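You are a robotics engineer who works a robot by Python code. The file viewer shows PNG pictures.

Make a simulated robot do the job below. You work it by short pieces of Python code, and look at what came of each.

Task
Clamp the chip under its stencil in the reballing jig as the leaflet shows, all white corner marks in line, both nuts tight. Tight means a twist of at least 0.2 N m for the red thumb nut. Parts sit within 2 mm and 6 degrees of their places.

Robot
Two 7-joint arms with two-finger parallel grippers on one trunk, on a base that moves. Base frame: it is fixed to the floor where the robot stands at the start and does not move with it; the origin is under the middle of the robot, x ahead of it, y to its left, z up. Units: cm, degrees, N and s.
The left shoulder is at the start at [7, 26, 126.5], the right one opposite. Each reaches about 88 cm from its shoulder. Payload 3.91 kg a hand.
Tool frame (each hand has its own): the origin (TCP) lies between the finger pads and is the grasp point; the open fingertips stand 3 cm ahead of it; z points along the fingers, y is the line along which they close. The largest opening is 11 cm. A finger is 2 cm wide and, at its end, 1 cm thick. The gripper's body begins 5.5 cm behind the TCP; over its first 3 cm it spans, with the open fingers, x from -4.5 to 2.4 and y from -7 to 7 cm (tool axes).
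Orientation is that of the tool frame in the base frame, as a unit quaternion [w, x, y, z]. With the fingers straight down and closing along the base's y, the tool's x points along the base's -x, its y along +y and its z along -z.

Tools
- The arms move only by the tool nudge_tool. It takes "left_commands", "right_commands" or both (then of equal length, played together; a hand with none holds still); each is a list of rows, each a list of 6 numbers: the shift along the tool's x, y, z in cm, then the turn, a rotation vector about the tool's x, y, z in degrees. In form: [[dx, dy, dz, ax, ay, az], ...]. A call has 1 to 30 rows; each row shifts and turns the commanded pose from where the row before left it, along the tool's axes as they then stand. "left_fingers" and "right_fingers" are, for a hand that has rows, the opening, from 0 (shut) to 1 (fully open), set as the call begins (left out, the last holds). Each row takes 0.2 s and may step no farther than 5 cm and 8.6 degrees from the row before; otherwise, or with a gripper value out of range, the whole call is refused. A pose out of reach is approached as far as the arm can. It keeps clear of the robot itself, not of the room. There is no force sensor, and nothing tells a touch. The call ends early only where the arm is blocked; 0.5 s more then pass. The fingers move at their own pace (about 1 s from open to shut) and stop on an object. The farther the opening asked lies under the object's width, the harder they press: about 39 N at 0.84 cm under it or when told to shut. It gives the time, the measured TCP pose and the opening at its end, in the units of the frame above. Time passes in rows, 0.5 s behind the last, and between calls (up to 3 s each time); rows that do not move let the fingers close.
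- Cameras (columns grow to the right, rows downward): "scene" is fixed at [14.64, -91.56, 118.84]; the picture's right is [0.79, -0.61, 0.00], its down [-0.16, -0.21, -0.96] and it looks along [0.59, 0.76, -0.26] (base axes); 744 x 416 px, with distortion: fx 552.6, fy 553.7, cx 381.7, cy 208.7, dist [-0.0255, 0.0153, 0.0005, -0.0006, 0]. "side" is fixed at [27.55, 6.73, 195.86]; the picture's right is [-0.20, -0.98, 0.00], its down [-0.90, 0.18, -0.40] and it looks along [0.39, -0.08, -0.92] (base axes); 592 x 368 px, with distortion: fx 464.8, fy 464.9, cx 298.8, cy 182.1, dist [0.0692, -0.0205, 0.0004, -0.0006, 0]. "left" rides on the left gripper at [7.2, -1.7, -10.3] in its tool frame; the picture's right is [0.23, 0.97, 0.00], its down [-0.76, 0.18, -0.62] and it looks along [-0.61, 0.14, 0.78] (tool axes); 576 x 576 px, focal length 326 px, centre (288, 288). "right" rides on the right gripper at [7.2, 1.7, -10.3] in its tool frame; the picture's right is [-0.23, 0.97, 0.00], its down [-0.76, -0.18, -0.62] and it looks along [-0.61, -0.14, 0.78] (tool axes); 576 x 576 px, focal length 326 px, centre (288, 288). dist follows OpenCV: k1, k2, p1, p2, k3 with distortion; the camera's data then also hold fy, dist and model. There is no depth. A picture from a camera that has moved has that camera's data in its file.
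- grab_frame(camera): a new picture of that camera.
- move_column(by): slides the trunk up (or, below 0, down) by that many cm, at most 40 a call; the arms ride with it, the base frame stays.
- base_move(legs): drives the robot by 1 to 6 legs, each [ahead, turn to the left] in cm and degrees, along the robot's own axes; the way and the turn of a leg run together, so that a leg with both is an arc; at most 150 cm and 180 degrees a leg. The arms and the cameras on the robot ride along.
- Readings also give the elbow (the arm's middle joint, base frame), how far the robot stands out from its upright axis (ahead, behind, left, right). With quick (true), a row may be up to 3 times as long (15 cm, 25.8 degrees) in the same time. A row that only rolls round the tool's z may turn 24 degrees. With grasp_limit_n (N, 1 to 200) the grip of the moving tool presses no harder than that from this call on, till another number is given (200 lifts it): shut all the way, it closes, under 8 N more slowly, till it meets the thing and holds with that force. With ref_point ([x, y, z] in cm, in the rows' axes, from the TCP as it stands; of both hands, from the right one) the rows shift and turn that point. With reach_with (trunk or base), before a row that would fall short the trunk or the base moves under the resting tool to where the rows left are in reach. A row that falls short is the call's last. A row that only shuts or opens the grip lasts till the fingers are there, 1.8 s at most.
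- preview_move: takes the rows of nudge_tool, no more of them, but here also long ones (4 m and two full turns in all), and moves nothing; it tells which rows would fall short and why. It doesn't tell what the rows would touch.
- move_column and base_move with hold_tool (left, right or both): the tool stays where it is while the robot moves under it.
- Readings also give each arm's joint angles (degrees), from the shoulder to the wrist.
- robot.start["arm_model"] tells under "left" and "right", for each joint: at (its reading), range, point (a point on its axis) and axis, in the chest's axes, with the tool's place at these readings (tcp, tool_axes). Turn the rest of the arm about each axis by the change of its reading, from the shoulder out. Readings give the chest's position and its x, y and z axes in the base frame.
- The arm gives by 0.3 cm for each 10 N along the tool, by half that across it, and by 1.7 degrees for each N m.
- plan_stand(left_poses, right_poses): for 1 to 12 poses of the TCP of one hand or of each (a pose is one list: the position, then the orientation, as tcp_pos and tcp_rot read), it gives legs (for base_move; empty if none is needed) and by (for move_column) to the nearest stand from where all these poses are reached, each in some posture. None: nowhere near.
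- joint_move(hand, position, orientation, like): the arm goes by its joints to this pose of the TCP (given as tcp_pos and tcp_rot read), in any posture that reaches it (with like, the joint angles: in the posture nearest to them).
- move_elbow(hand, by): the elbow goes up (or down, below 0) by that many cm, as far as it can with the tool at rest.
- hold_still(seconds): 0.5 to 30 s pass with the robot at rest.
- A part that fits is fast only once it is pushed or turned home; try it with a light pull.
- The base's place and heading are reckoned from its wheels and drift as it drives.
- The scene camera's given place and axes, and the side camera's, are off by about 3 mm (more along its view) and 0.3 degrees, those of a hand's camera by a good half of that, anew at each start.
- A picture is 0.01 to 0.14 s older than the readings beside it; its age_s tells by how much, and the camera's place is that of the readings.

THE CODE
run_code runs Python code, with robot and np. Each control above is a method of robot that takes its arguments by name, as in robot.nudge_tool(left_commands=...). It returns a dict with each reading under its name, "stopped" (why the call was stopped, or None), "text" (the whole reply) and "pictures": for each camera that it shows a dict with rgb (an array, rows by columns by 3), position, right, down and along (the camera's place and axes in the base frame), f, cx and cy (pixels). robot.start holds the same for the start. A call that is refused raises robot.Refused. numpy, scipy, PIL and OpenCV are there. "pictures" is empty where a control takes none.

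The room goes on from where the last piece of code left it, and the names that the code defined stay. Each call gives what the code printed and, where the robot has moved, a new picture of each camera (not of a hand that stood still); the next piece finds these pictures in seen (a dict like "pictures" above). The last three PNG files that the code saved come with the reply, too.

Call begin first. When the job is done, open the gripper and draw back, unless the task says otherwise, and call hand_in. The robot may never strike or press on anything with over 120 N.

Request:
begin()

```text
The code runs in /workdir/runs/start0.
t: 0.0
left_tcp_pos: [45.61, 2.18, 115.84]
left_tcp_rot: [0.0, -0.001, 1.0, 0.0]
left_finger_gap: 11.02
left_joint angles: [138.4, -2.5, -127.5, 105.8, -39.5, 37.0, -161.2]
left_elbow: [33.51, 21.93, 153.43]
right_tcp_pos: [40.83, -38.72, 113.27]
right_tcp_rot: [0.001, 0.0, 1.0, 0.0]
right_finger_gap: 10.99
right_joint angles: [-31.9, 130.9, 34.3, 126.6, -64.7, 23.7, 155.0]
right_elbow: [22.62, -53.34, 147.35]
trunk travel left (down, up): [-77.5, 16.5]
robot x, y, heading: [0.16, -0.07, 0.1]
stands out: [50.8, 28.4, 32.6, 61.7]
chest position: [-0.07, -0.1, 126.53]
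chest axes: [[1.0, 0.0, -0.0002], [0.0, 1.0, 0.0003], [0.0002, -0.0003, 1.0]]
at 0 s; pictures: scene, right, left, side
```

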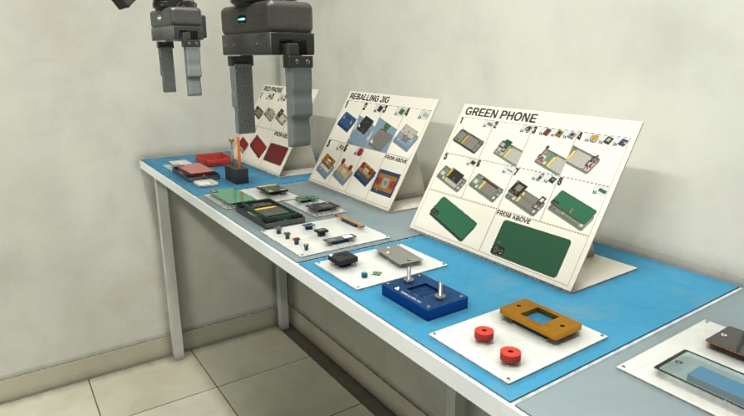

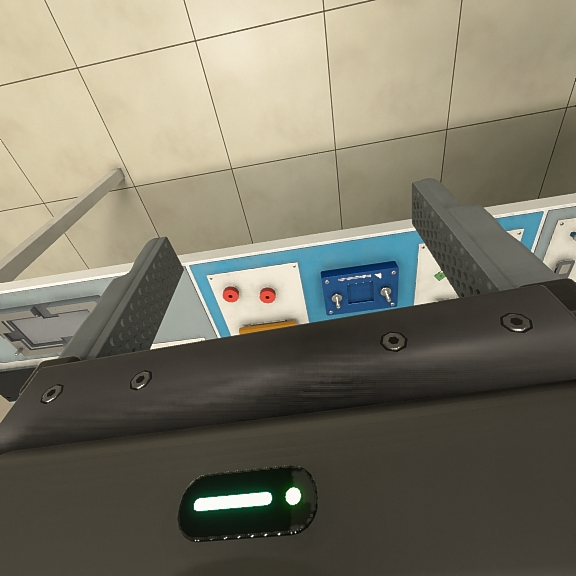

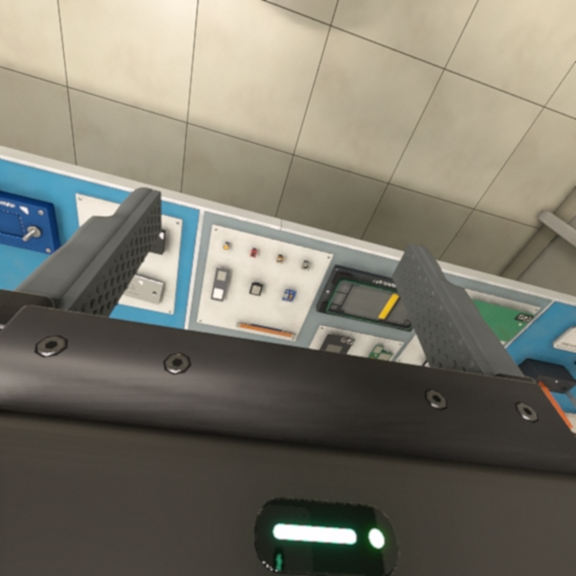

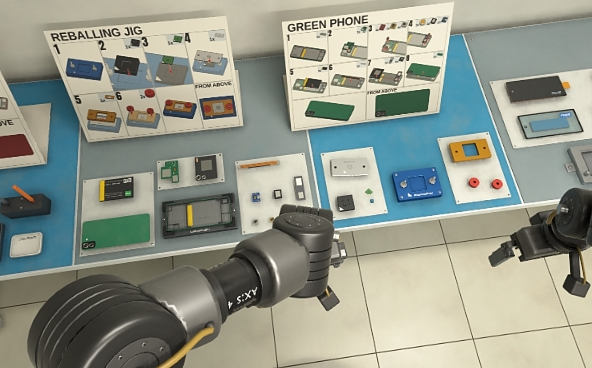

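```python
import numpy as np, cv2, json
from PIL import Image
s=robot.start
print(s.keys())
for k,v in s.items():
    if k not in('pictures','text'): print(k,v)
for k,p in s['pictures'].items():
    print(k,{a:(b if a!='rgb' else b.shape) for a,b in p.items()})
def crop(p,box,scale,name):
    rgb=p['rgb'] if isinstance(p,dict) else p
    x0,y0,x1,y1=box
    im=Image.fromarray(np.asarray(rgb).astype(np.uint8)).crop(box).resize((int((x1-x0)*scale),int((y1-y0)*scale)),Image.BICUBIC)
    im.save(name)
crop(s['pictures']['side'],(40,5,260,150),5,'a.png')
crop(s['pictures']['side'],(310,120,530,230),5,'b.png')
crop(s['pictures']['scene'],(300,230,620,400),4,'c.png')
```

```text
dict_keys(['stopped', 'text', 't', 'left_tcp_pos', 'left_tcp_rot', 'left_finger_gap', 'left_joint angles', 'left_elbow', 'right_tcp_pos', 'right_tcp_rot', 'right_finger_gap', 'right_joint angles', 'right_elbow', 'trunk travel left (down, up)', 'robot x, y, heading', 'stands out', 'chest position', 'chest axes', 'pictures', 'arm_model'])
stopped None
t 0.0
left_tcp_pos [45.61, 2.18, 115.84]
left_tcp_rot [0.0, -0.001, 1.0, 0.0]
left_finger_gap 11.02
left_joint angles [138.4, -2.5, -127.5, 105.8, -39.5, 37.0, -161.2]
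left_elbow [33.51, 21.93, 153.43]
right_tcp_pos [40.83, -38.72, 113.27]
right_tcp_rot [0.001, 0.0, 1.0, 0.0]
right_finger_gap 10.99
right_joint angles [-31.9, 130.9, 34.3, 126.6, -64.7, 23.7, 155.0]
right_elbow [22.62, -53.34, 147.35]
trunk travel left (down, up) [-77.5, 16.5]
robot x, y, heading [0.16, -0.07, 0.1]
stands out [50.8, 28.4, 32.6, 61.7]
chest position [-0.07, -0.1, 126.53]
chest axes [[1.0, 0.0, -0.0002], [0.0, 1.0, 0.0003], [0.0002, -0.0003, 1.0]]
arm_model {'left': {'at': [138.37, -2.46, -127.48, 105.82, -39.46, 36.97, -161.17], 'range': [[-66.0, 170.0], [-23.0, 147.0], [-147.0, 147.0], [2.0, 144.0], [-84.0, 84.0], [-115.0, 115.0], [-172.0, 172.0]], 'point': [[6.98, 18.81, 0.0], [6.98, 26.05, 0.0], [14.51, 25.56, 8.48], [33.43, 21.97, 26.93], [41.23, 3.74, 14.48], [45.64, 2.24, 8.29], [45.64, 2.23, 2.79]], 'axis': [[0.0, -1.0, 0.0003], [-0.7475, 0.0002, 0.6642], [-0.6636, 0.0428, -0.7469], [0.6106, 0.6077, -0.5078], [-0.7563, 0.2574, -0.6015], [0.3222, 0.9467, -0.0001], [0.0, 0.0001, 1.0]], 'slides': [False, False, False, False, False, False, False], 'tcp': [45.64, 2.23, -10.71], 'tool_axes': [[-1.0, -0.0006, 0.0], [-0.0006, 1.0, -0.0001], [0.0, -0.0001, -1.0]]}, 'right': {'at': [-31.92, 130.86, 34.35, 126.58, -64.74, 23.67, 155.02], 'range': [[-66.0, 170.0], [-23.0, 147.0], [-147.0, 147.0], [2.0, 144.0], [-84.0, 84.0], [-115.0, 115.0], [-172.0, 172.0]], 'point': [[6.98, -18.75, 0.01], [6.98, -25.98, 0.01], [10.91, -34.56, 6.32], [22.94, -53.45, 20.81], [37.99, -37.31, 12.99], [40.82, -38.63, 5.89], [40.82, -38.63, 0.39]], 'axis': [[0.0, -1.0, 0.0003], [-0.8489, 0.0001, 0.5286], [0.3458, -0.7561, 0.5556], [-0.1489, 0.5404, 0.8281], [0.8298, -0.3873, 0.4019], [0.4229, 0.9062, 0.0001], [0.0005, -0.0002, -1.0]], 'slides': [False, False, False, False, False,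 False, False], 'tcp': [40.83, -38.63, -13.11], 'tool_axes': [[-1.0, 0.0006, -0.0005], [0.0006, 1.0, -0.0002], [0.0005, -0.0002, -1.0]]}}
scene {'position': array([ 14.64, -91.56, 118.84]), 'right': array([ 0.7885, -0.615 ,  0.    ]), 'down': array([-0.1613, -0.2067, -0.965 ]), 'along': array([ 0.5935,  0.7609, -0.2622]), 'f': 552.6, 'cx': 381.7, 'cy': 208.7, 'fy': 553.7, 'dist': array([-0.0255,  0.0153,  0.0005, -0.0006,  0.    ]), 'model': 'radial', 'age_s': 0.105, 'rgb': (416, 744, 3)}
right {'position': array([ 33.74, -36.95, 123.77]), 'right': array([0.2278, 0.9737, 0.001 ]), 'down': array([ 0.7621, -0.1789,  0.6223]), 'along': array([ 0.6062, -0.141 , -0.7828]), 'f': 326.2, 'cx': 288.0, 'cy': 288.0, 'age_s': 0.09, 'rgb': (576, 576, 3)}
left {'position': array([ 38.46,   0.37, 126.05]), 'right': array([-2.277e-01,  9.737e-01, -1.000e-04]), 'down': array([0.7615, 0.178 , 0.6232]), 'along': array([ 0.6069,  0.1419, -0.782 ]), 'f': 326.2, 'cx': 288.0, 'cy': 288.0, 'age_s': 0.111, 'rgb': (576, 576, 3)}
side {'position': array([ 27.55,   6.73, 195.86]), 'right': array([-0.1972, -0.9804,  0.    ]), 'down': array([-0.9001,  0.1811, -0.3962]), 'along': array([ 0.3884, -0.0781, -0.9182]), 'f': 464.8, 'cx': 298.8, 'cy': 182.1, 'fy': 464.9, 'dist': array([ 0.0692, -0.0205,  0.0004, -0.0006,  0.    ]), 'model': 'radial', 'age_s': 0.089, 'rgb': (368, 592, 3)}
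at 0 s; pictures: a.png, b.png, c.png
```

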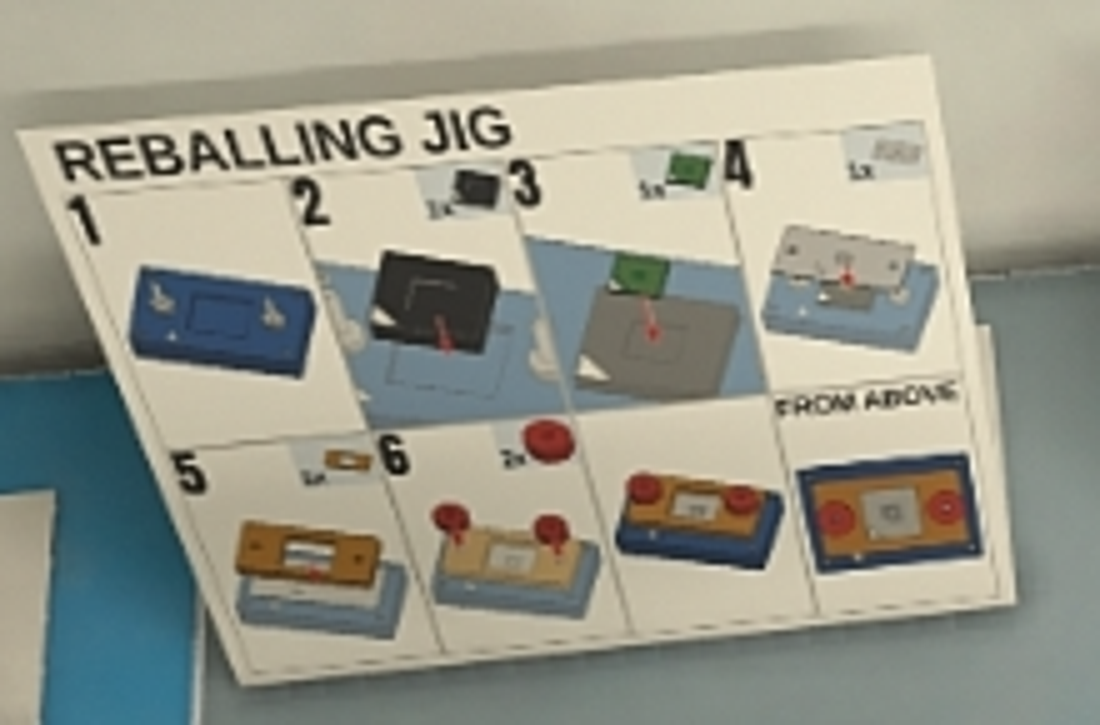

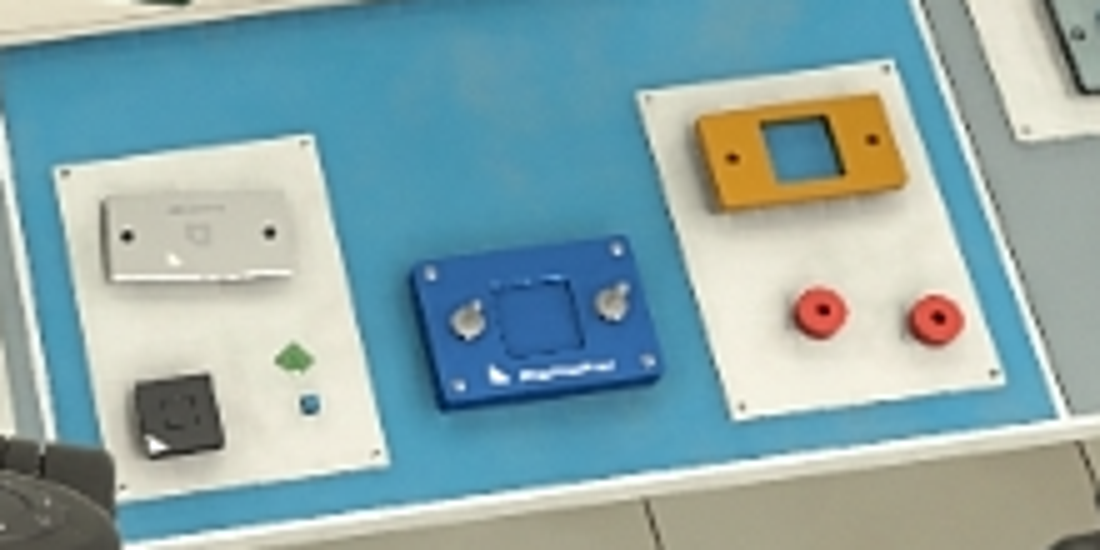

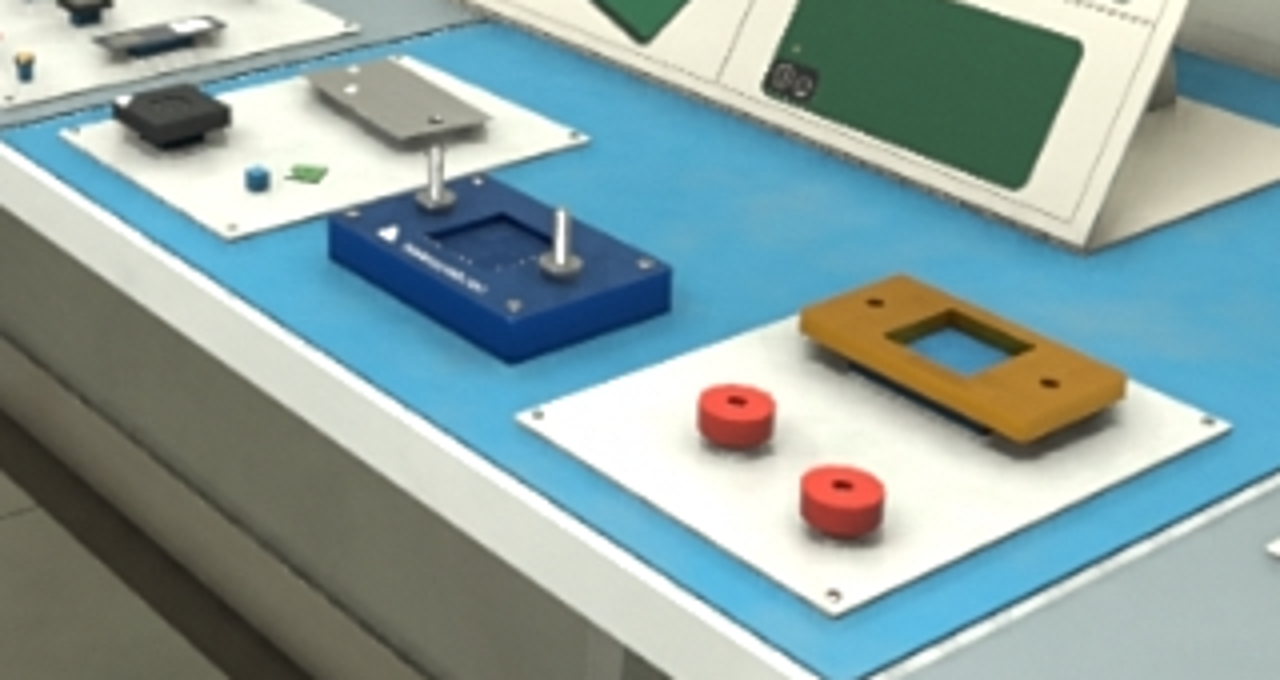

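```python
from scipy.spatial.transform import Rotation as Rot
from scipy.optimize import least_squares
def Kof(p):
    return np.array([[p['f'],0,p['cx']],[0,p.get('fy',p['f']),p['cy']],[0,0,1.]])
def Rcam(p): return np.array([p['right'],p['down'],p['along']],float)
def ray(p,u,v):
    d=p.get('dist',None)
    pts=np.array([[[u,v]]],float)
    n=cv2.undistortPoints(pts,Kof(p),None if d is None else np.array(d,float))[0,0]
    r=Rcam(p).T@np.array([n[0],n[1],1.]); return np.array(p['position'],float),r/np.linalg.norm(r)
def proj(p,X):
    X=np.atleast_2d(np.array(X,float)); Y=(X-np.array(p['position']))@Rcam(p).T
    d=p.get('dist',None)
    uv,_=cv2.projectPoints(Y,np.zeros(3),np.zeros(3),Kof(p),np.zeros(5) if d is None else np.array(d,float))
    return uv[:,0,:]
def onz(p,u,v,z):
    o,r=ray(p,u,v); return o+r*(z-o[2])/r[2]
def tri(obs):
    A=np.zeros((3,3));b=np.zeros(3)
    for p,u,v in obs:
        o,r=ray(p,u,v); M=np.eye(3)-np.outer(r,r); A+=M;b+=M@o
    X=np.linalg.solve(A,b)
    return X,[np.round(proj(p,X)[0]-[u,v],1) for p,u,v in obs]
P0=s['pictures']
sd=lambda x,y:(P0['side'],310+x/5-.5,120+y/5-.5)
sc=lambda x,y:(P0['scene'],300+x/4-.5,230+y/4-.5)
for n,a,b in [('nut1',(823,310),(737,401)),('nut2',(938,318),(843,486)),('frameholeL',(733,158),(875,302)),('frameholeR',(872,140),(1049,383)),('chip',(294,358),(308,174)),('post',(310,403),(257,175)),('trayR near',(995,377),(834,596)),('trayRnearL',(740,408),(538,415)),('trayR far',(886,68),(1208,422)),('trayL',(377,457),(232,228)),('jig scr',(648,361),(514,305)),('jig scr2',(459,386),(352,214)),('insert',(178,412),(173,100)),('stencilhole',(270,233),(436,119))]:
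    X,e=tri([sd(*a),sc(*b)]); print(n,X.round(2),e)
```

```text
nut1 [ 66.08 -47.5   84.16] [array([ 0.1, -0.3]), array([-0.6,  0.3])]
nut2 [ 64.56 -53.16  84.06] [array([ 0.2, -0.5]), array([-0.9,  0.5])]
frameholeL [ 75.35 -45.77  84.4 ] [array([ 0.2, -0.3]), array([-0.6,  0.3])]
frameholeR [ 74.96 -53.35  84.33] [array([ 0.2, -0.4]), array([-0.8,  0.5])]
chip [ 69.19 -20.22  82.89] [array([-0. ,  0.2]), array([ 0.2, -0.1])]
post [ 66.39 -20.25  83.53] [array([-0.,  0.]), array([ 0., -0.])]
trayR near [ 61.34 -55.56  82.65] [array([ 0.2, -0.6]), array([-1.2,  0.6])]
trayRnearL [ 62.15 -42.14  82.71] [array([ 0.1, -0.3]), array([-0.5,  0.3])]
trayR far [ 79.74 -56.54  82.64] [array([ 0.2, -0.4]), array([-0.8,  0.4])]
trayL [ 63.08 -23.01  82.9 ] [array([ 0., -0.]), array([-0.1,  0. ])]
jig scr [ 65.05 -37.72  84.31] [array([ 0.1, -0.3]), array([-0.5,  0.3])]
jig scr2 [ 65.52 -27.77  84.45] [array([ 0. , -0.1]), array([-0.2,  0.1])]
insert [ 66.82 -13.23  84.8 ] [array([ 0. , -0.1]), array([-0.1,  0.1])]
stencilhole [ 76.08 -20.59  83.92] [array([ 0. , -0.1]), array([-0.2,  0.1])]
at 0 s; pictures: none, as the robot has not moved
```

```python
for n,a,b in [('TL',(43,31),(349,92)),('TR',(226,16),(439,99)),('BR',(243,126),(390,211)),('BL',(88,142),(309,181))]:
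    X,e=tri([(P0['side'],*a),(P0['scene'],*b)]); print(n,X.round(1),e)
for u,v in [(75,268),(240,245),(520,207),(400,224)]: print(onz(P0['side'],u,v,82.6).round(1))
for u,v in [(284,22),(453,2),(292,131),(440,112)]: print('green leaflet',onz(P0['side'],u,v,82.6).round(1))
qd=[0,0,1,0]
poses=[[66,-13,87]+qd,[76,-17,86]+qd,[69,-33,87]+qd,[75,-50,86]+qd,[64.5,-53,86]+qd,[69,-33,100]+qd]
r=robot.plan_stand(right_poses=poses); print(r['text'] if isinstance(r,dict) else r)
```

```text
TL [112.5  49.6 109.2] [array([-0.4,  1.5]), array([ 1. , -0.5])]
TR [109.7   7.8 109.3] [array([ 0.1, -0.4]), array([-0.3,  0.2])]
BR [95.2  8.9 83.2] [array([ 0.3, -0.9]), array([-1. ,  0.5])]
BL [97.9 50.7 83.2] [array([-0.1,  0.5]), array([ 0.4, -0.2])]
[64.  54.6 82.6]
[61.6 14.9 82.6]
[ 57.5 -57.1  82.6]
[ 59.  -25.9  82.6]
green leaflet [129.2  -9.1  82.6]
green leaflet [126.1 -62.3  82.6]
green leaflet [91.  -4.1 82.6]
green leaflet [ 88.7 -46.2  82.6]
legs: [[15.0, 0.0], [0.0, 15.0]]
by: 0.0
at 0 s; pictures: scene, side
```

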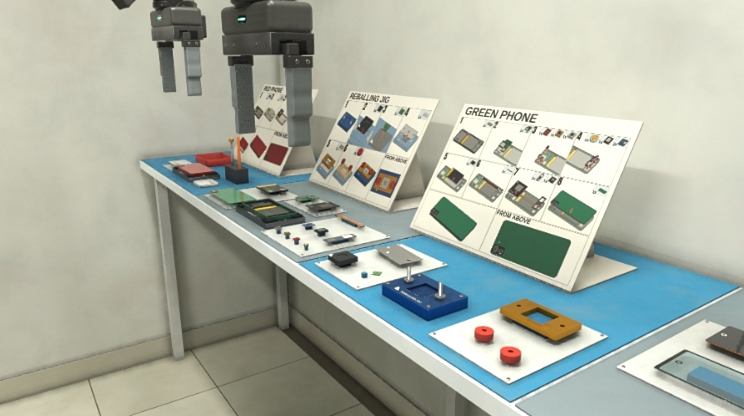

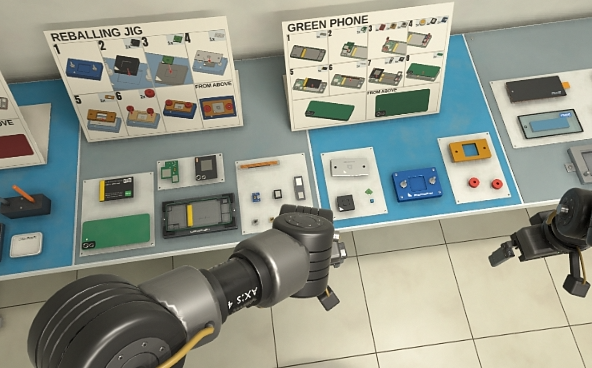

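```python
last={}
def upd(r):
    global last
    for k,v in r.items():
        if k not in('pictures',): last[k]=v
    return r
upd(s)
def q2R(q): return Rot.from_quat([q[1],q[2],q[3],q[0]]).as_matrix()
def R2q(R):
    x,y,z,w=Rot.from_matrix(R).as_quat(); return [w,x,y,z]
def pose(h): return np.array(last[h+'_tcp_pos'],float),q2R(last[h+'_tcp_rot'])
RD=np.diag([-1.,1,-1])
def Rz(a): return Rot.from_euler('z',a,degrees=True).as_matrix()
def Ry(a): return Rot.from_euler('y',a,degrees=True).as_matrix()
def Rx(a): return Rot.from_euler('x',a,degrees=True).as_matrix()
def down(yaw=0,pitch=0,roll=0): return Rz(yaw)@Ry(-pitch)@Rx(roll)@RD   # pitch>0: fingers point ahead
def rows_to(p0,R0,p1,R1,step=3.0,astep=7.0,nmin=1):
    rv=Rot.from_matrix(R0.T@R1).as_rotvec(degrees=True)
    n=int(max(nmin,np.ceil(np.linalg.norm(p1-p0)/step),np.ceil(np.linalg.norm(rv)/astep)))
    rows=[];R=R0.copy();dR=Rot.from_rotvec(rv/n,degrees=True).as_matrix()
    for i in range(n):
        rows.append([float(x) for x in list(R.T@((p1-p0)/n))+list(rv/n)]); R=R@dR
    return rows
def status(h):
    p,R=pose(h); e=Rot.from_matrix(R@RD.T).as_euler('ZYX',degrees=True)
    print(h,'t',last.get('t'),'pos',p.round(2),'yaw,pitch,roll',np.round([e[0],-e[1],e[2]],2),'gap',last[h+'_finger_gap'],'J',last[h+'_joint angles'],'stopped',last.get('stopped'))
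def nudge(h,rows,fingers=None,**kw):
    r=None
    for i in range(0,len(rows),30):
        a={h+'_commands':rows[i:i+30]}
        if fingers is not None: a[h+'_fingers']=float(fingers)
        r=upd(robot.nudge_tool(**a,**kw))
        if r['stopped']: print('STOPPED',r['stopped']); break
    return r
def goto(h,p1,R1=None,fingers=None,step=3.0,astep=7.0,quiet=False,**kw):
    p0,R0=pose(h)
    if R1 is None:R1=R0
    r=nudge(h,rows_to(p0,R0,np.array(p1,float),R1,step,astep),fingers,**kw)
    if not quiet: status(h)
    return r
def preview(h,p1,R1):
    p0,R0=pose(h)
    r=robot.preview_move(**{h+'_commands':rows_to(p0,R0,np.array(p1,float),R1,4.5,8)[:30]}); print(r['text'])
r=upd(robot.base_move(legs=[[18,0]])); print(r['text'])
```

```text
t: 2.2
left_tcp_pos: [63.94, 2.33, 115.76]
left_tcp_rot: [0.0, -0.001, 1.0, 0.0]
left_finger_gap: 11.02
left_joint angles: [138.4, -2.5, -127.5, 105.8, -39.5, 37.0, -161.2]
left_elbow: [51.71, 21.95, 153.36]
right_tcp_pos: [59.04, -38.62, 113.39]
right_tcp_rot: [0.001, 0.001, 1.0, 0.0]
right_finger_gap: 10.99
right_joint angles: [-31.9, 130.9, 34.3, 126.6, -64.7, 23.7, 155.0]
right_elbow: [41.3, -53.54, 147.28]
trunk travel left (down, up): [-77.5, 16.5]
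robot x, y, heading: [18.39, 0.2, -0.1]
stands out: [50.7, 28.4, 32.6, 61.7]
chest position: [18.17, -0.02, 126.52]
chest axes: [[1.0, -0.001, 0.0007], [0.001, 1.0, 0.0002], [-0.0007, -0.0002, 1.0]]
at 2 s; pictures: scene, right, left, side
```

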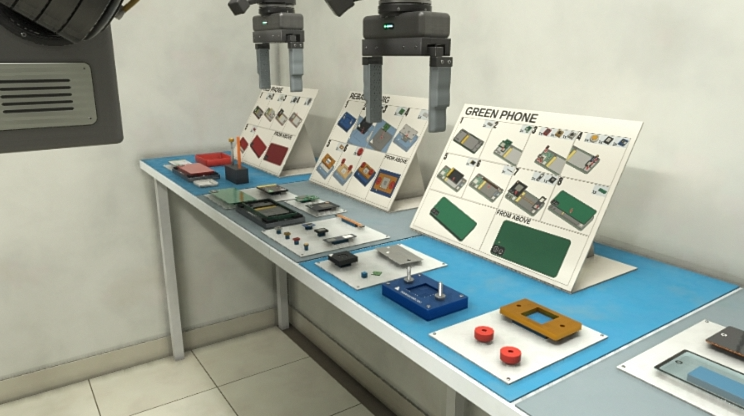

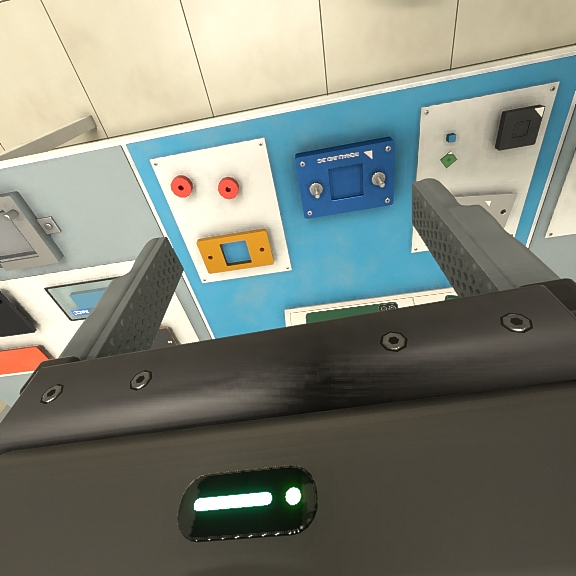

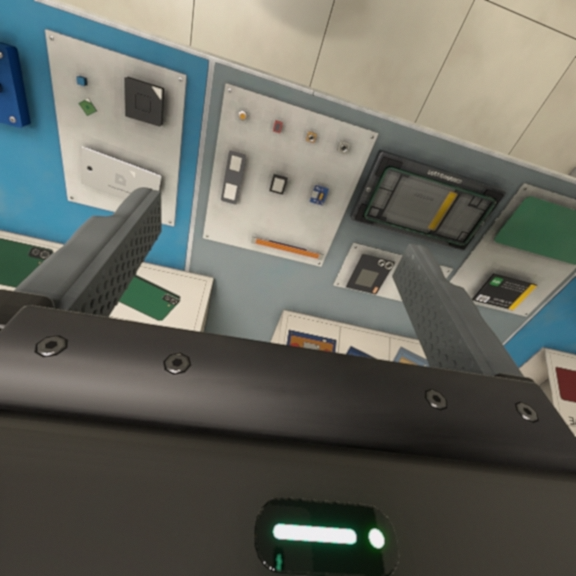

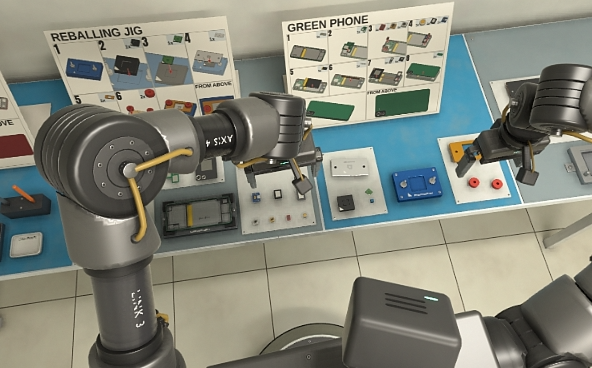

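```python
preview('left',[88,28,108],down(-3,40))
```

```text
left hand would fall short: row 4, 5, 6, 7, 8, 9 (row 4: joint 3, 7 at its end (1 is at the shoulder); short by 1.6 cm and 2.0 degrees; another posture of the arm reaches the last pose; with reach_with the robot looks for a place from which the rows are in reach)
at 2 s; pictures: scene, side
```

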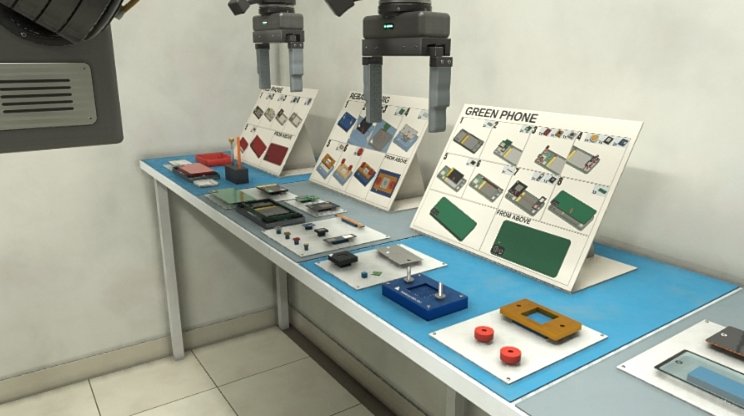

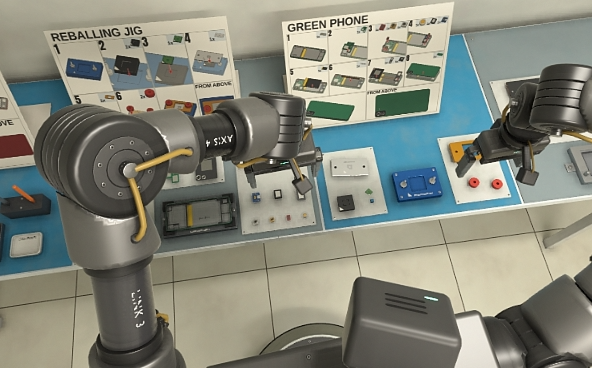

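```python
AM=robot.start['arm_model']
def fk(h,q,allpts=False):
    m=AM[h]; T=np.eye(4); pts=[]
    for i in range(7):
        a=np.array(m['axis'][i]);a=a/np.linalg.norm(a);p=np.array(m['point'][i])
        pts.append((T@np.r_[p,1])[:3])
        R=Rot.from_rotvec(a*np.radians(q[i]-m['at'][i])).as_matrix()
        Ti=np.eye(4);Ti[:3,:3]=R;Ti[:3,3]=p-R@p; T=T@Ti
    C=np.array(last['chest axes']).T; c=np.array(last['chest position'])
    p=C@(T@np.r_[m['tcp'],1])[:3]+c; R=C@T[:3,:3]@np.array(m['tool_axes']).T
    if allpts: return p,R,[C@x+c for x in pts]
    return p,R
for h in('left','right'):
    p,R=fk(h,last[h+'_joint angles']);print(p,pose(h)[0])
def ik(h,p,R,q0,w=0.01):
    rg=np.array(AM[h]['range']); q0=np.clip(np.array(q0,float),rg[:,0]+1,rg[:,1]-1)
    def f(q):
        pp,RR=fk(h,q); return np.r_[pp-p,Rot.from_matrix(RR@R.T).as_rotvec(degrees=True)*.5,w*(q-q0)]
    r=least_squares(f,q0,bounds=(rg[:,0],rg[:,1])); return r.x,np.linalg.norm(r.fun[:6])
def iks(h,p,R,n=25,seed=0):
    rg=np.array(AM[h]['range']);rs=np.random.RandomState(seed);out=[]
    for i in range(n):
        q,e=ik(h,np.array(p,float),R,rs.uniform(rg[:,0],rg[:,1]),0.002)
        if e<0.1: out.append((np.min(np.minimum(q-rg[:,0],rg[:,1]-q)),q))
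    out.sort(key=lambda x:-x[0])
    for m,q in out[:10]: print(round(m),q.round(0),'elbow',fk(h,q,True)[2][3].round(0))
    return out
print('left leaflet');o=iks('left',[88,28,108],down(-3,40))
print('left leaflet flipped');o=iks('left',[92,28,104],down(-3,80)@Rz(180))
print('right jig');o=iks('right',[69,-33,88],down(0))
print('right jig 90');o=iks('right',[69,-33,88],down(90))
print('right jig -90');o=iks('right',[69,-33,88],down(-90))
```

```text
[ 63.82789108   2.17921796 115.85209223] [ 63.94   2.33 115.76]
[ 58.95272945 -38.68032616 113.42750075] [ 59.04 -38.62 113.39]
left leaflet
26 [  99.   39. -101.   92.  -58.  -23.  136.] elbow [ 56.  47. 131.]
15 [  43.   -2.    6.   96.   -0. -100.   -8.] elbow [ 53.  25. 101.]
15 [  44.    1.    0.   96.   15. -100.  -18.] elbow [ 54.  26. 101.]
15 [  44.    2.   -2.   96.   21. -100.  -21.] elbow [ 54.  27. 101.]
15 [  45.   -5.   15.   95.  -24. -100.    6.] elbow [ 54.  24. 102.]
14 [  45.    4.   -8.   94.   36. -101.  -31.] elbow [ 54.  28. 102.]
14 [  46.    5.  -11.   94.   44. -101.  -35.] elbow [ 54.  29. 102.]
11 [  51.  -10.   32.   90.  -65. -104.   32.] elbow [ 56.  21. 105.]
2 [ 118.  -21.  139.   94.   39.  -15. -164.] elbow [ 58.  14. 142.]
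0 [ 116.  -23.  134.   94.   43.  -16. -162.] elbow [ 58.  13. 140.]
left leaflet flipped
51 [  68.   44.  -94.   93.   22.  -45. -104.] elbow [ 52.  50. 115.]
49 [  47.   40.  -60.   93.   14.  -41. -123.] elbow [ 49.  48. 107.]
45 [  44.   38.  -54.   93.   12.  -41. -127.] elbow [ 48.  47. 105.]
41 [  41.   36.  -49.   93.   11.  -40. -131.] elbow [ 48.  46. 104.]
39 [  40.   35.  -46.   93.   10.  -40. -133.] elbow [ 48.  46. 103.]
29 [  34.   28.  -32.   93.    5.  -39. -143.] elbow [ 46.  42. 100.]
14 [  28.   16.  -14.   93.   -3.  -39. -158.] elbow [45. 36. 96.]
10 [  28.   13.   -9.   93.   -5.  -39. -162.] elbow [45. 34. 95.]
7 [  27.   11.   -6.   93.   -6.  -39. -165.] elbow [45. 33. 95.]
0 [  98.   32. -147.   92.   29.  -53.  -67.] elbow [ 58.  45. 129.]
right jig
0 [ 102.  -14.  141.  100.   41.    4. -172.] elbow [ 62. -19. 132.]
0 [  90.  -23.  117.   97.   63.   -3. -164.] elbow [ 61. -14. 125.]
right jig 90
22 [  91.   41. -118.   97.  -62.   -3.   56.] elbow [ 56. -49. 126.]
4 [ 97. -19. 131.  99.  51.   1. 102.] elbow [ 62. -16. 129.]
0 [ 90. -23. 117.  97.  63.  -3. 106.] elbow [ 61. -14. 125.]
0 [104. -11. 147. 100.  35.   6.  95.] elbow [ 62. -20. 133.]
0 [ 72.  44. -84.  94. -84. -13.  49.] elbow [ 53. -50. 118.]
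0 [ 72.  44. -84.  94. -84. -13.  49.] elbow [ 53. -50. 118.]
0 [104. -11. 147. 100.  35.   6.  95.] elbow [ 62. -20. 133.]
0 [ 72.  44. -84.  94. -84. -13.  49.] elbow [ 53. -50. 118.]
0 [ 72.  44. -84.  94. -84. -13.  49.] elbow [ 53. -50. 118.]
0 [ 90. -23. 117.  97.  63.  -3. 106.] elbow [ 61. -14. 125.]
right jig -90
9 [  80.   43.  -99.   95.  -75.   -8. -129.] elbow [ 54. -50. 121.]
1 [  73.   44.  -87.   94.  -83.  -13. -131.] elbow [ 53. -50. 118.]
1 [ 93. -22. 122.  98.  59.  -1. -75.] elbow [ 61. -14. 127.]
0 [  72.   44.  -84.   94.  -84.  -13. -131.] elbow [ 53. -50. 118.]
0 [104. -11. 147. 100.  35.   6. -85.] elbow [ 62. -20. 133.]
0 [  72.   44.  -84.   94.  -84.  -13. -131.] elbow [ 53. -50. 118.]
0 [ 90. -23. 117.  97.  63.  -3. -74.] elbow [ 61. -14. 125.]
0 [ 90. -23. 117.  97.  63.  -3. -74.] elbow [ 61. -14. 125.]
at 2 s; pictures: none, as the robot has not moved
```

```python
Rl=down(-3,80)@Rz(180)
q,e=ik('left',np.array([80,28,116.]),Rl,[68,44,-94,93,22,-45,-104]);print(q.round(),e)
r=upd(robot.joint_move(hand='left',position=[80,28,116],orientation=R2q(Rl),like=[float(x) for x in q])); status('left')
r=goto('left',[92,28,104],Rl)
```

```text
[ 77.  58. -90. 127.   7. -65. -97.] 0.042025822616992704
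left t 4.9 pos [ 79.94  28.01 115.93] yaw,pitch,roll [176.1  -79.93  -0.72] gap 11.02 J [78.4, 58.2, -93.2, 126.7, 10.5, -65.2, -98.7] stopped None
left t 6.6 pos [ 92.04  28.09 104.  ] yaw,pitch,roll [178.78 -79.94   1.22] gap 11.02 J [68.7, 43.5, -96.4, 92.4, 22.7, -45.1, -102.7] stopped None
at 7 s; pictures: scene, left, side
```

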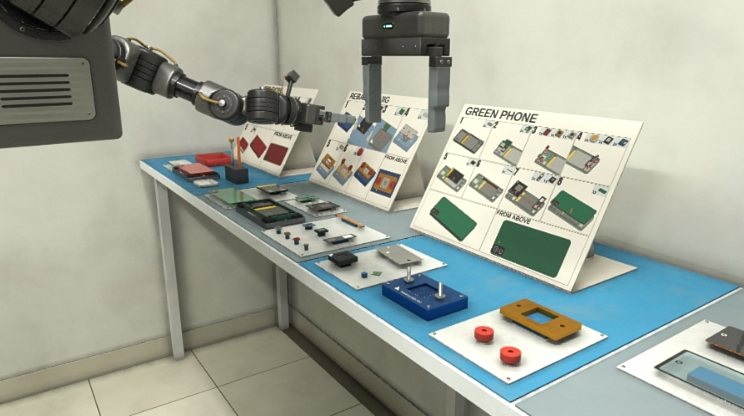

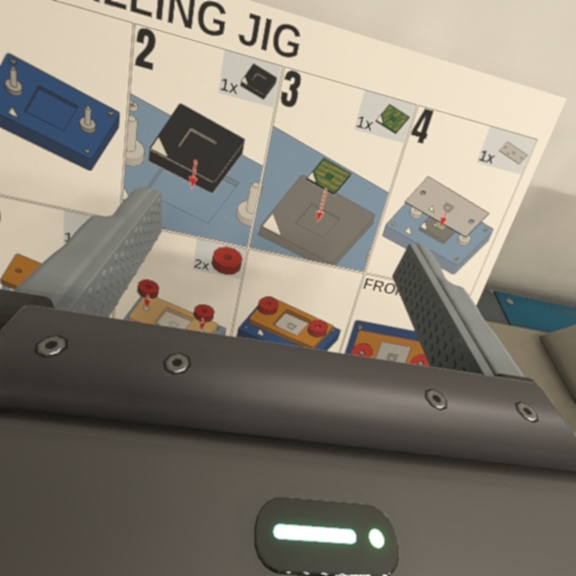

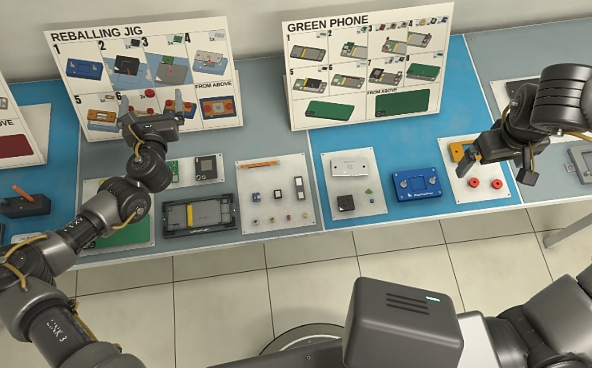

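```python
def grab(c):
    r=robot.grab_frame(camera=c); upd({k:v for k,v in r.items() if k.startswith(('left_','right_','chest','t'))}); return r['pictures'][c]
r=goto('left',[98,23,102],down(-3,72)@Rz(180)); L1=grab('left')
crop(L1,(40,0,576,320),2.4,'a.png')
r=goto('left',[91,23,94],down(-3,60)@Rz(180)); L2=grab('left')
crop(L2,(0,0,576,320),2.2,'b.png')
```

```text
left t 7.7 pos [ 97.96  22.68 101.95] yaw,pitch,roll [177.08 -72.34   0.28] gap 11.02 J [70.2, 31.9, -90.1, 76.9, 2.8, -42.0, -92.8] stopped None
left t 9.1 pos [90.89 23.21 94.06] yaw,pitch,roll [176.33 -59.9   -0.39] gap 11.02 J [64.6, 36.2, -88.1, 86.5, -8.7, -47.5, -86.7] stopped None
at 9 s; pictures: scene, left, side, a.png, b.png
```

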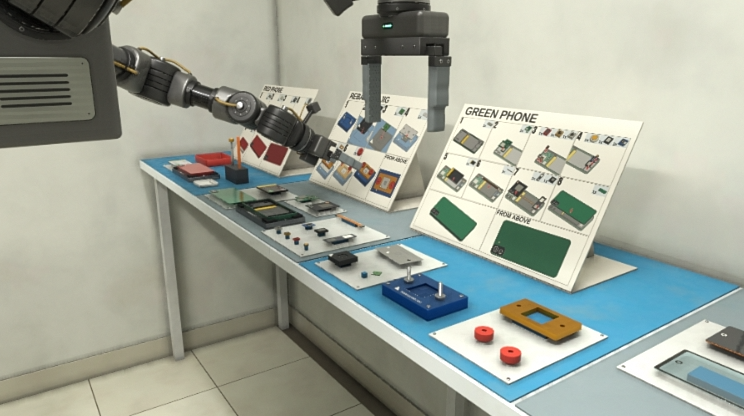

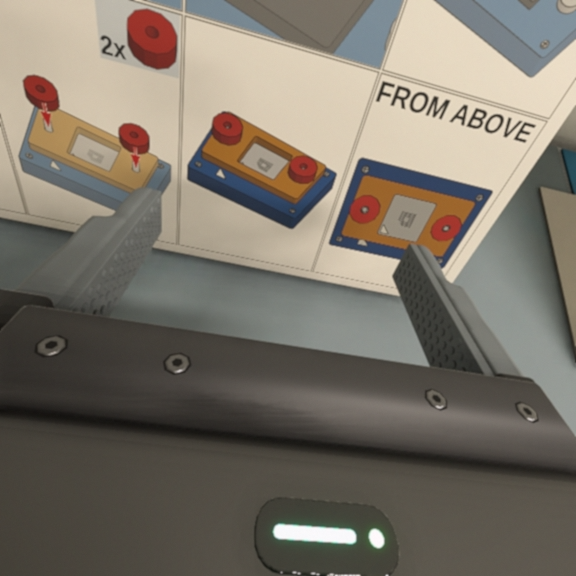

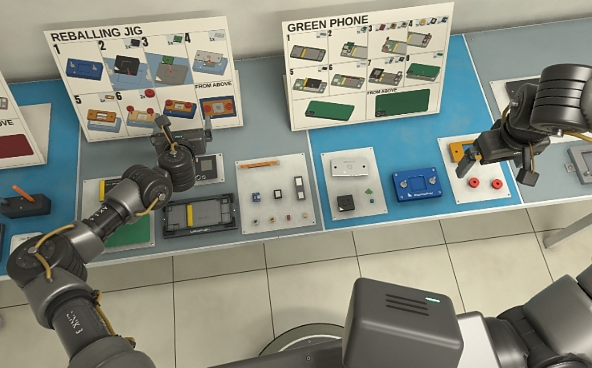

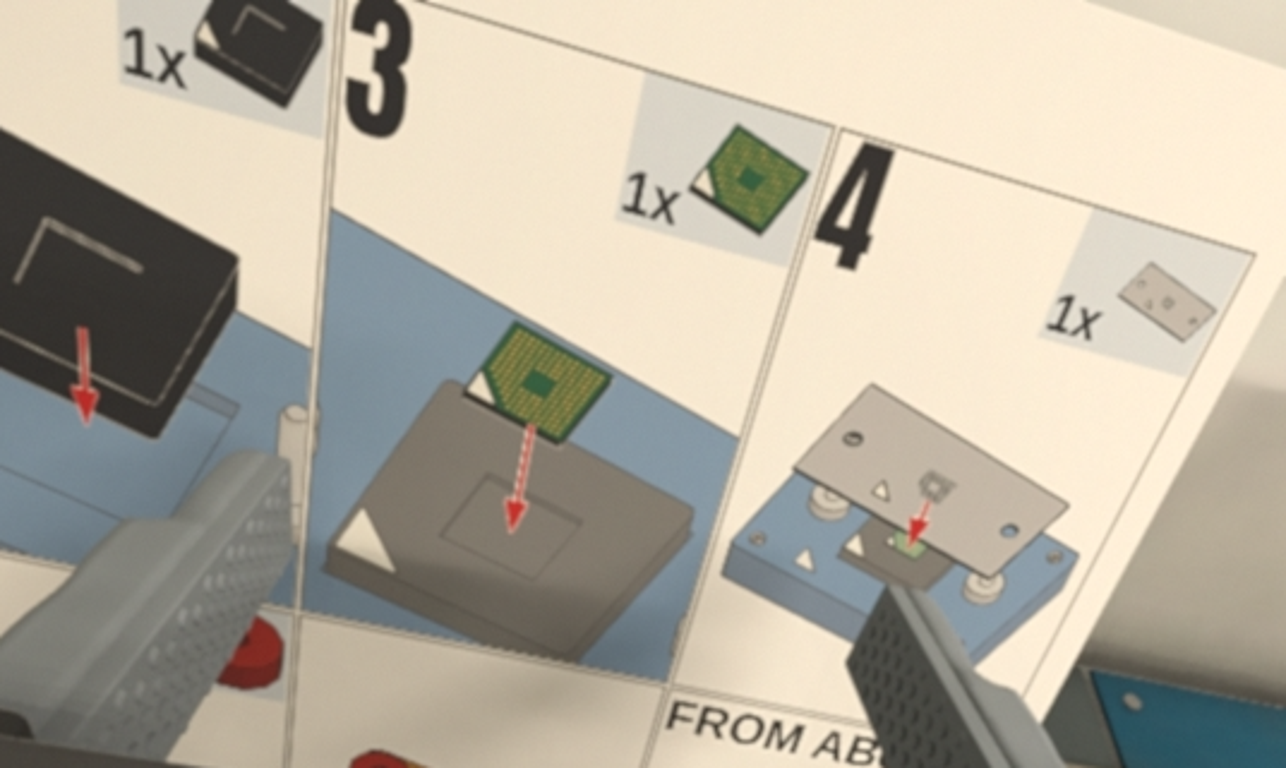

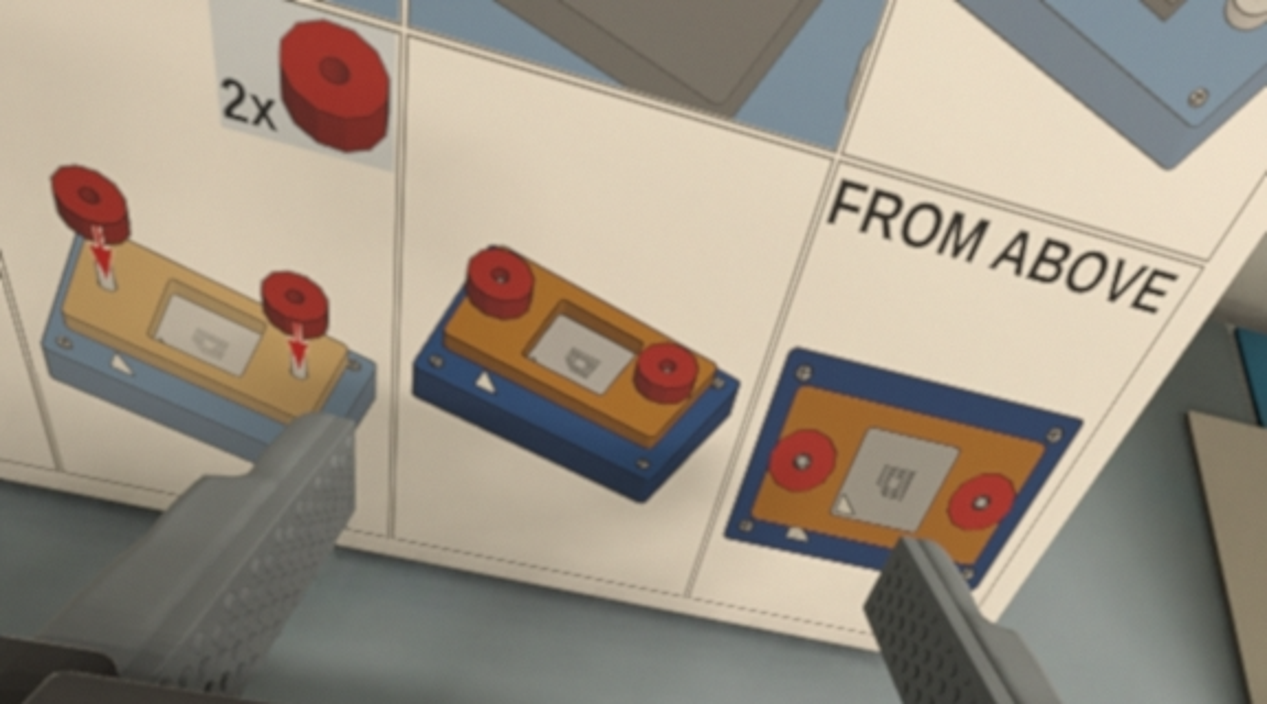

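```python
r=goto('left',[74,26,112],down(-3,60)@Rz(180))
c0=list(last['chest position'])
for dz in (0,8,15):
    last['chest position']=[c0[0],c0[1],c0[2]+dz]
    print('dz',dz)
    for p in ([66.8,-13,87],[76,-17,86],[69,-33,87],[75,-50,86],[64.5,-53,86],[69,-33,98]):
        rg=np.array(AM['right']['range']);best=None
        for q0 in ([91,41,-118,97,-62,-3,56],[110,30,-130,90,-45,10,56],[-31.9,130.9,34.3,126.6,-64.7,23.7,60]):
            q,e=ik('right',np.array(p,float),down(90),q0); print('   ',p,q.round(),round(e,2))
last['chest position']=c0
```

```text
left t 11.4 pos [ 74.29  26.06 112.  ] yaw,pitch,roll [177.34 -59.49   0.2 ] gap 11.02 J [97.0, 44.8, -93.5, 135.2, -83.7, -55.0, -4.4] stopped None
dz 0
    [66.8, -13, 87] [  86.   16. -113.   98.  -67.   -7.   81.] 0.01
    [66.8, -13, 87] [  95.   11. -129.  100.  -52.   -1.   86.] 0.01
    [66.8, -13, 87] [-66. 147.  38. 122. -34.  -2.  79.] 15.2
    [76, -17, 86] [  86.   15. -116.   75.  -63.    3.   61.] 0.02
    [76, -17, 86] [  93.   11. -131.   78.  -51.   11.   69.] 0.01
    [76, -17, 86] [-66. 147.  35. 110. -32.   3.  71.] 16.13
    [69, -33, 87] [  90.   41. -119.   96.  -61.   -3.   55.] 0.0
    [69, -33, 87] [  99.   35. -138.   98.  -47.    2.   61.] 0.01
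    [69, -33, 87] [-66. 147.  21. 108. -28.   3.  65.] 5.54
    [75, -50, 86] [  90.   44. -128.   64.  -54.   15.   26.] 0.03
    [75, -50, 86] [  96.   40. -146.   68.  -41.   22.   36.] 0.02
    [75, -50, 86] [-66. 147.   1.  88. -12.  19.  55.] 6.24
    [64.5, -53, 86] [  92.   62. -126.   87.  -56.    2.   26.] 0.01
    [64.5, -53, 86] [ 102.   56. -147.   89.  -43.    7.   33.] 0.01
    [64.5, -53, 86] [-66. 138.  -0.  96. -15.  12.  47.] 1.86
    [69, -33, 98] [ 102.   43. -115.  105.  -71.    5.   60.] 0.0
    [69, -33, 98] [ 114.   37. -137.  106.  -55.   10.   64.] 0.01
    [69, -33, 98] [-64. 145.  38. 107. -50.  11.  66.] 0.01
dz 8
    [66.8, -13, 87] [  77.   14. -115.   87.  -61.  -11.   73.] 0.01
    [66.8, -13, 87] [  85.   10. -131.   89.  -48.   -5.   80.] 0.01
    [66.8, -13, 87] [-66. 147.  29. 122. -25.  -5.  74.] 20.51
    [76, -17, 86] [  78.   11. -119.   63.  -57.    3.   56.] 0.03
    [76, -17, 86] [  83.    8. -133.   66.  -46.   10.   65.] 0.02
    [76, -17, 86] [-66. 147.  28. 112. -24.   0.  69.] 21.54
    [69, -33, 87] [  80.   37. -121.   87.  -53.   -6.   50.] 0.01
    [69, -33, 87] [  88.   32. -138.   89.  -41.   -0.   57.] 0.0
    [69, -33, 87] [-66. 147.  13. 110. -18.   0.  63.] 12.12
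    [75, -50, 86] [  79.   38. -132.   53.  -44.   19.   26.] 0.04
    [75, -50, 86] [  84.   35. -146.   56.  -33.   24.   36.] 0.03
    [75, -50, 86] [-66. 145.  -0.  93. -10.  11.  54.] 13.02
    [64.5, -53, 86] [  81.   56. -128.   78.  -44.    3.   26.] 0.02
    [64.5, -53, 86] [  89.   51. -147.   80.  -32.    8.   34.] 0.01
    [64.5, -53, 86] [-66. 133.  -0.  99. -13.   5.  43.] 9.0
    [69, -33, 98] [  93.   42. -118.   99.  -64.   -2.   57.] 0.0
    [69, -33, 98] [ 103.   36. -138.  101.  -49.    3.   62.] 0.01
    [69, -33, 98] [-66. 147.  25. 108. -33.   5.  66.] 3.33
dz 15
    [66.8, -13, 87] [  70.   11. -118.   76.  -55.  -12.   65.] 0.01
    [66.8, -13, 87] [  76.    7. -132.   78.  -44.   -5.   74.] 0.01
    [66.8, -13, 87] [-66. 147.  23. 122. -19.  -6.  71.] 25.79
    [76, -17, 86] [  70.    6. -124.   48.  -50.    7.   51.] 0.05
    [76, -17, 86] [  74.    4. -137.   51.  -41.   13.   61.] 0.03
    [76, -17, 86] [-66. 147.  23. 113. -19.  -1.  68.] 26.87
    [69, -33, 87] [  72.   32. -123.   75.  -46.   -5.   45.] 0.01
    [69, -33, 87] [  79.   28. -139.   77.  -35.    0.   54.] 0.01
    [69, -33, 87] [-66. 147.   8. 111. -13.  -2.  62.] 18.35
    [75, -50, 86] [  69.   30. -139.   36.  -33.   28.   31.] 0.09
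    [75, -50, 86] [  71.   29. -147.   39.  -26.   30.   38.] 0.07
    [75, -50, 86] [-66. 141.  -0.  97.  -9.   7.  52.] 19.25
    [64.5, -53, 86] [  71.   49. -129.   66.  -35.    7.   25.] 0.02
    [64.5, -53, 86] [  76.   45. -145.   68.  -25.   11.   35.] 0.02
    [64.5, -53, 86] [-66. 128.  -0. 101. -13.   1.  39.] 15.37
    [69, -33, 98] [  85.   39. -120.   92.  -57.   -5.   52.] 0.0
    [69, -33, 98] [  94.   33. -138.   94.  -44.    0.   59.] 0.01
    [69, -33, 98] [-66. 147.  16. 109. -22.   2.  64.] 8.73
at 11 s; pictures: scene, left, side
```

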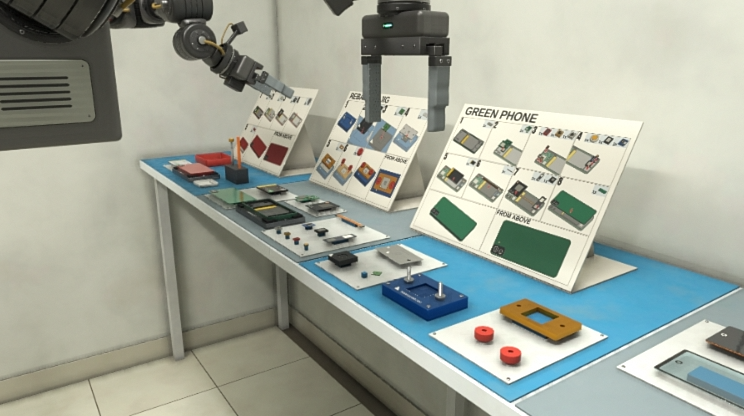

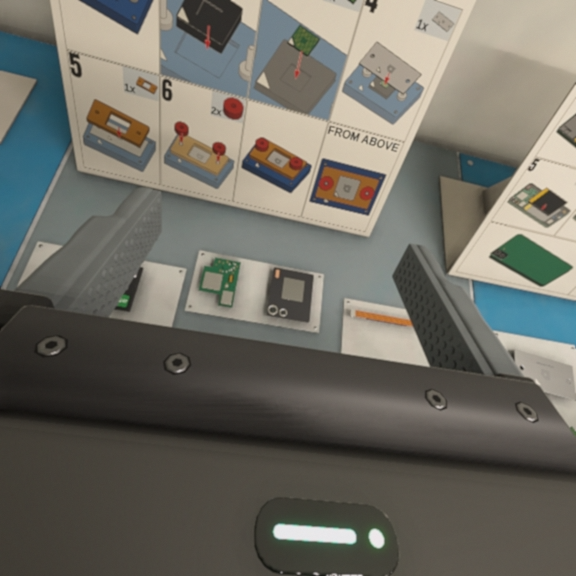

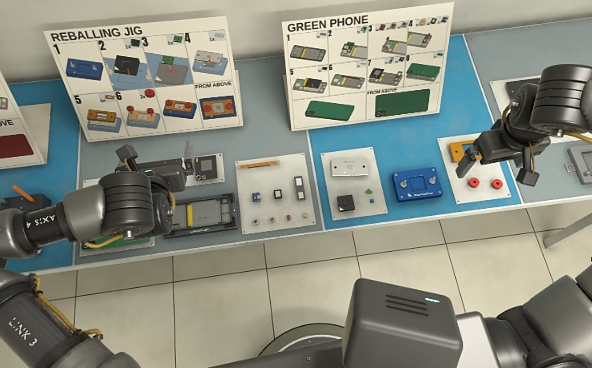

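```python
r=upd(robot.move_column(by=4)); status('right'); print(last['chest position'])
q,e=ik('right',np.array([68,-36,112.]),down(90),[110,40,-128,105,-62,10,60]);print(q.round(),e)
try:
    r=upd(robot.joint_move(hand='right',position=[68,-36,112],orientation=R2q(down(90)),like=[float(x) for x in q])); status('right')
except robot.Refused as ex: print(ex)
```

```text
right t 12.5 pos [ 59.07 -38.61 117.26] yaw,pitch,roll [-0.11  0.11  0.  ] gap 10.99 J [-32.6, 130.7, 34.4, 126.8, -64.5, 22.9, 155.2] stopped None
[18.38, 0.07, 131.0]
[ 123.   45. -127.  109.  -71.   17.   59.] 0.003757145641425118
right t 18.1 pos [ 68.21 -35.92 112.05] yaw,pitch,roll [8.992e+01 2.400e-01 8.000e-02] gap 10.99 J [121.1, 45.8, -124.2, 108.4, -72.9, 16.9, 58.7] stopped None
at 18 s; pictures: scene, right, left, side
```

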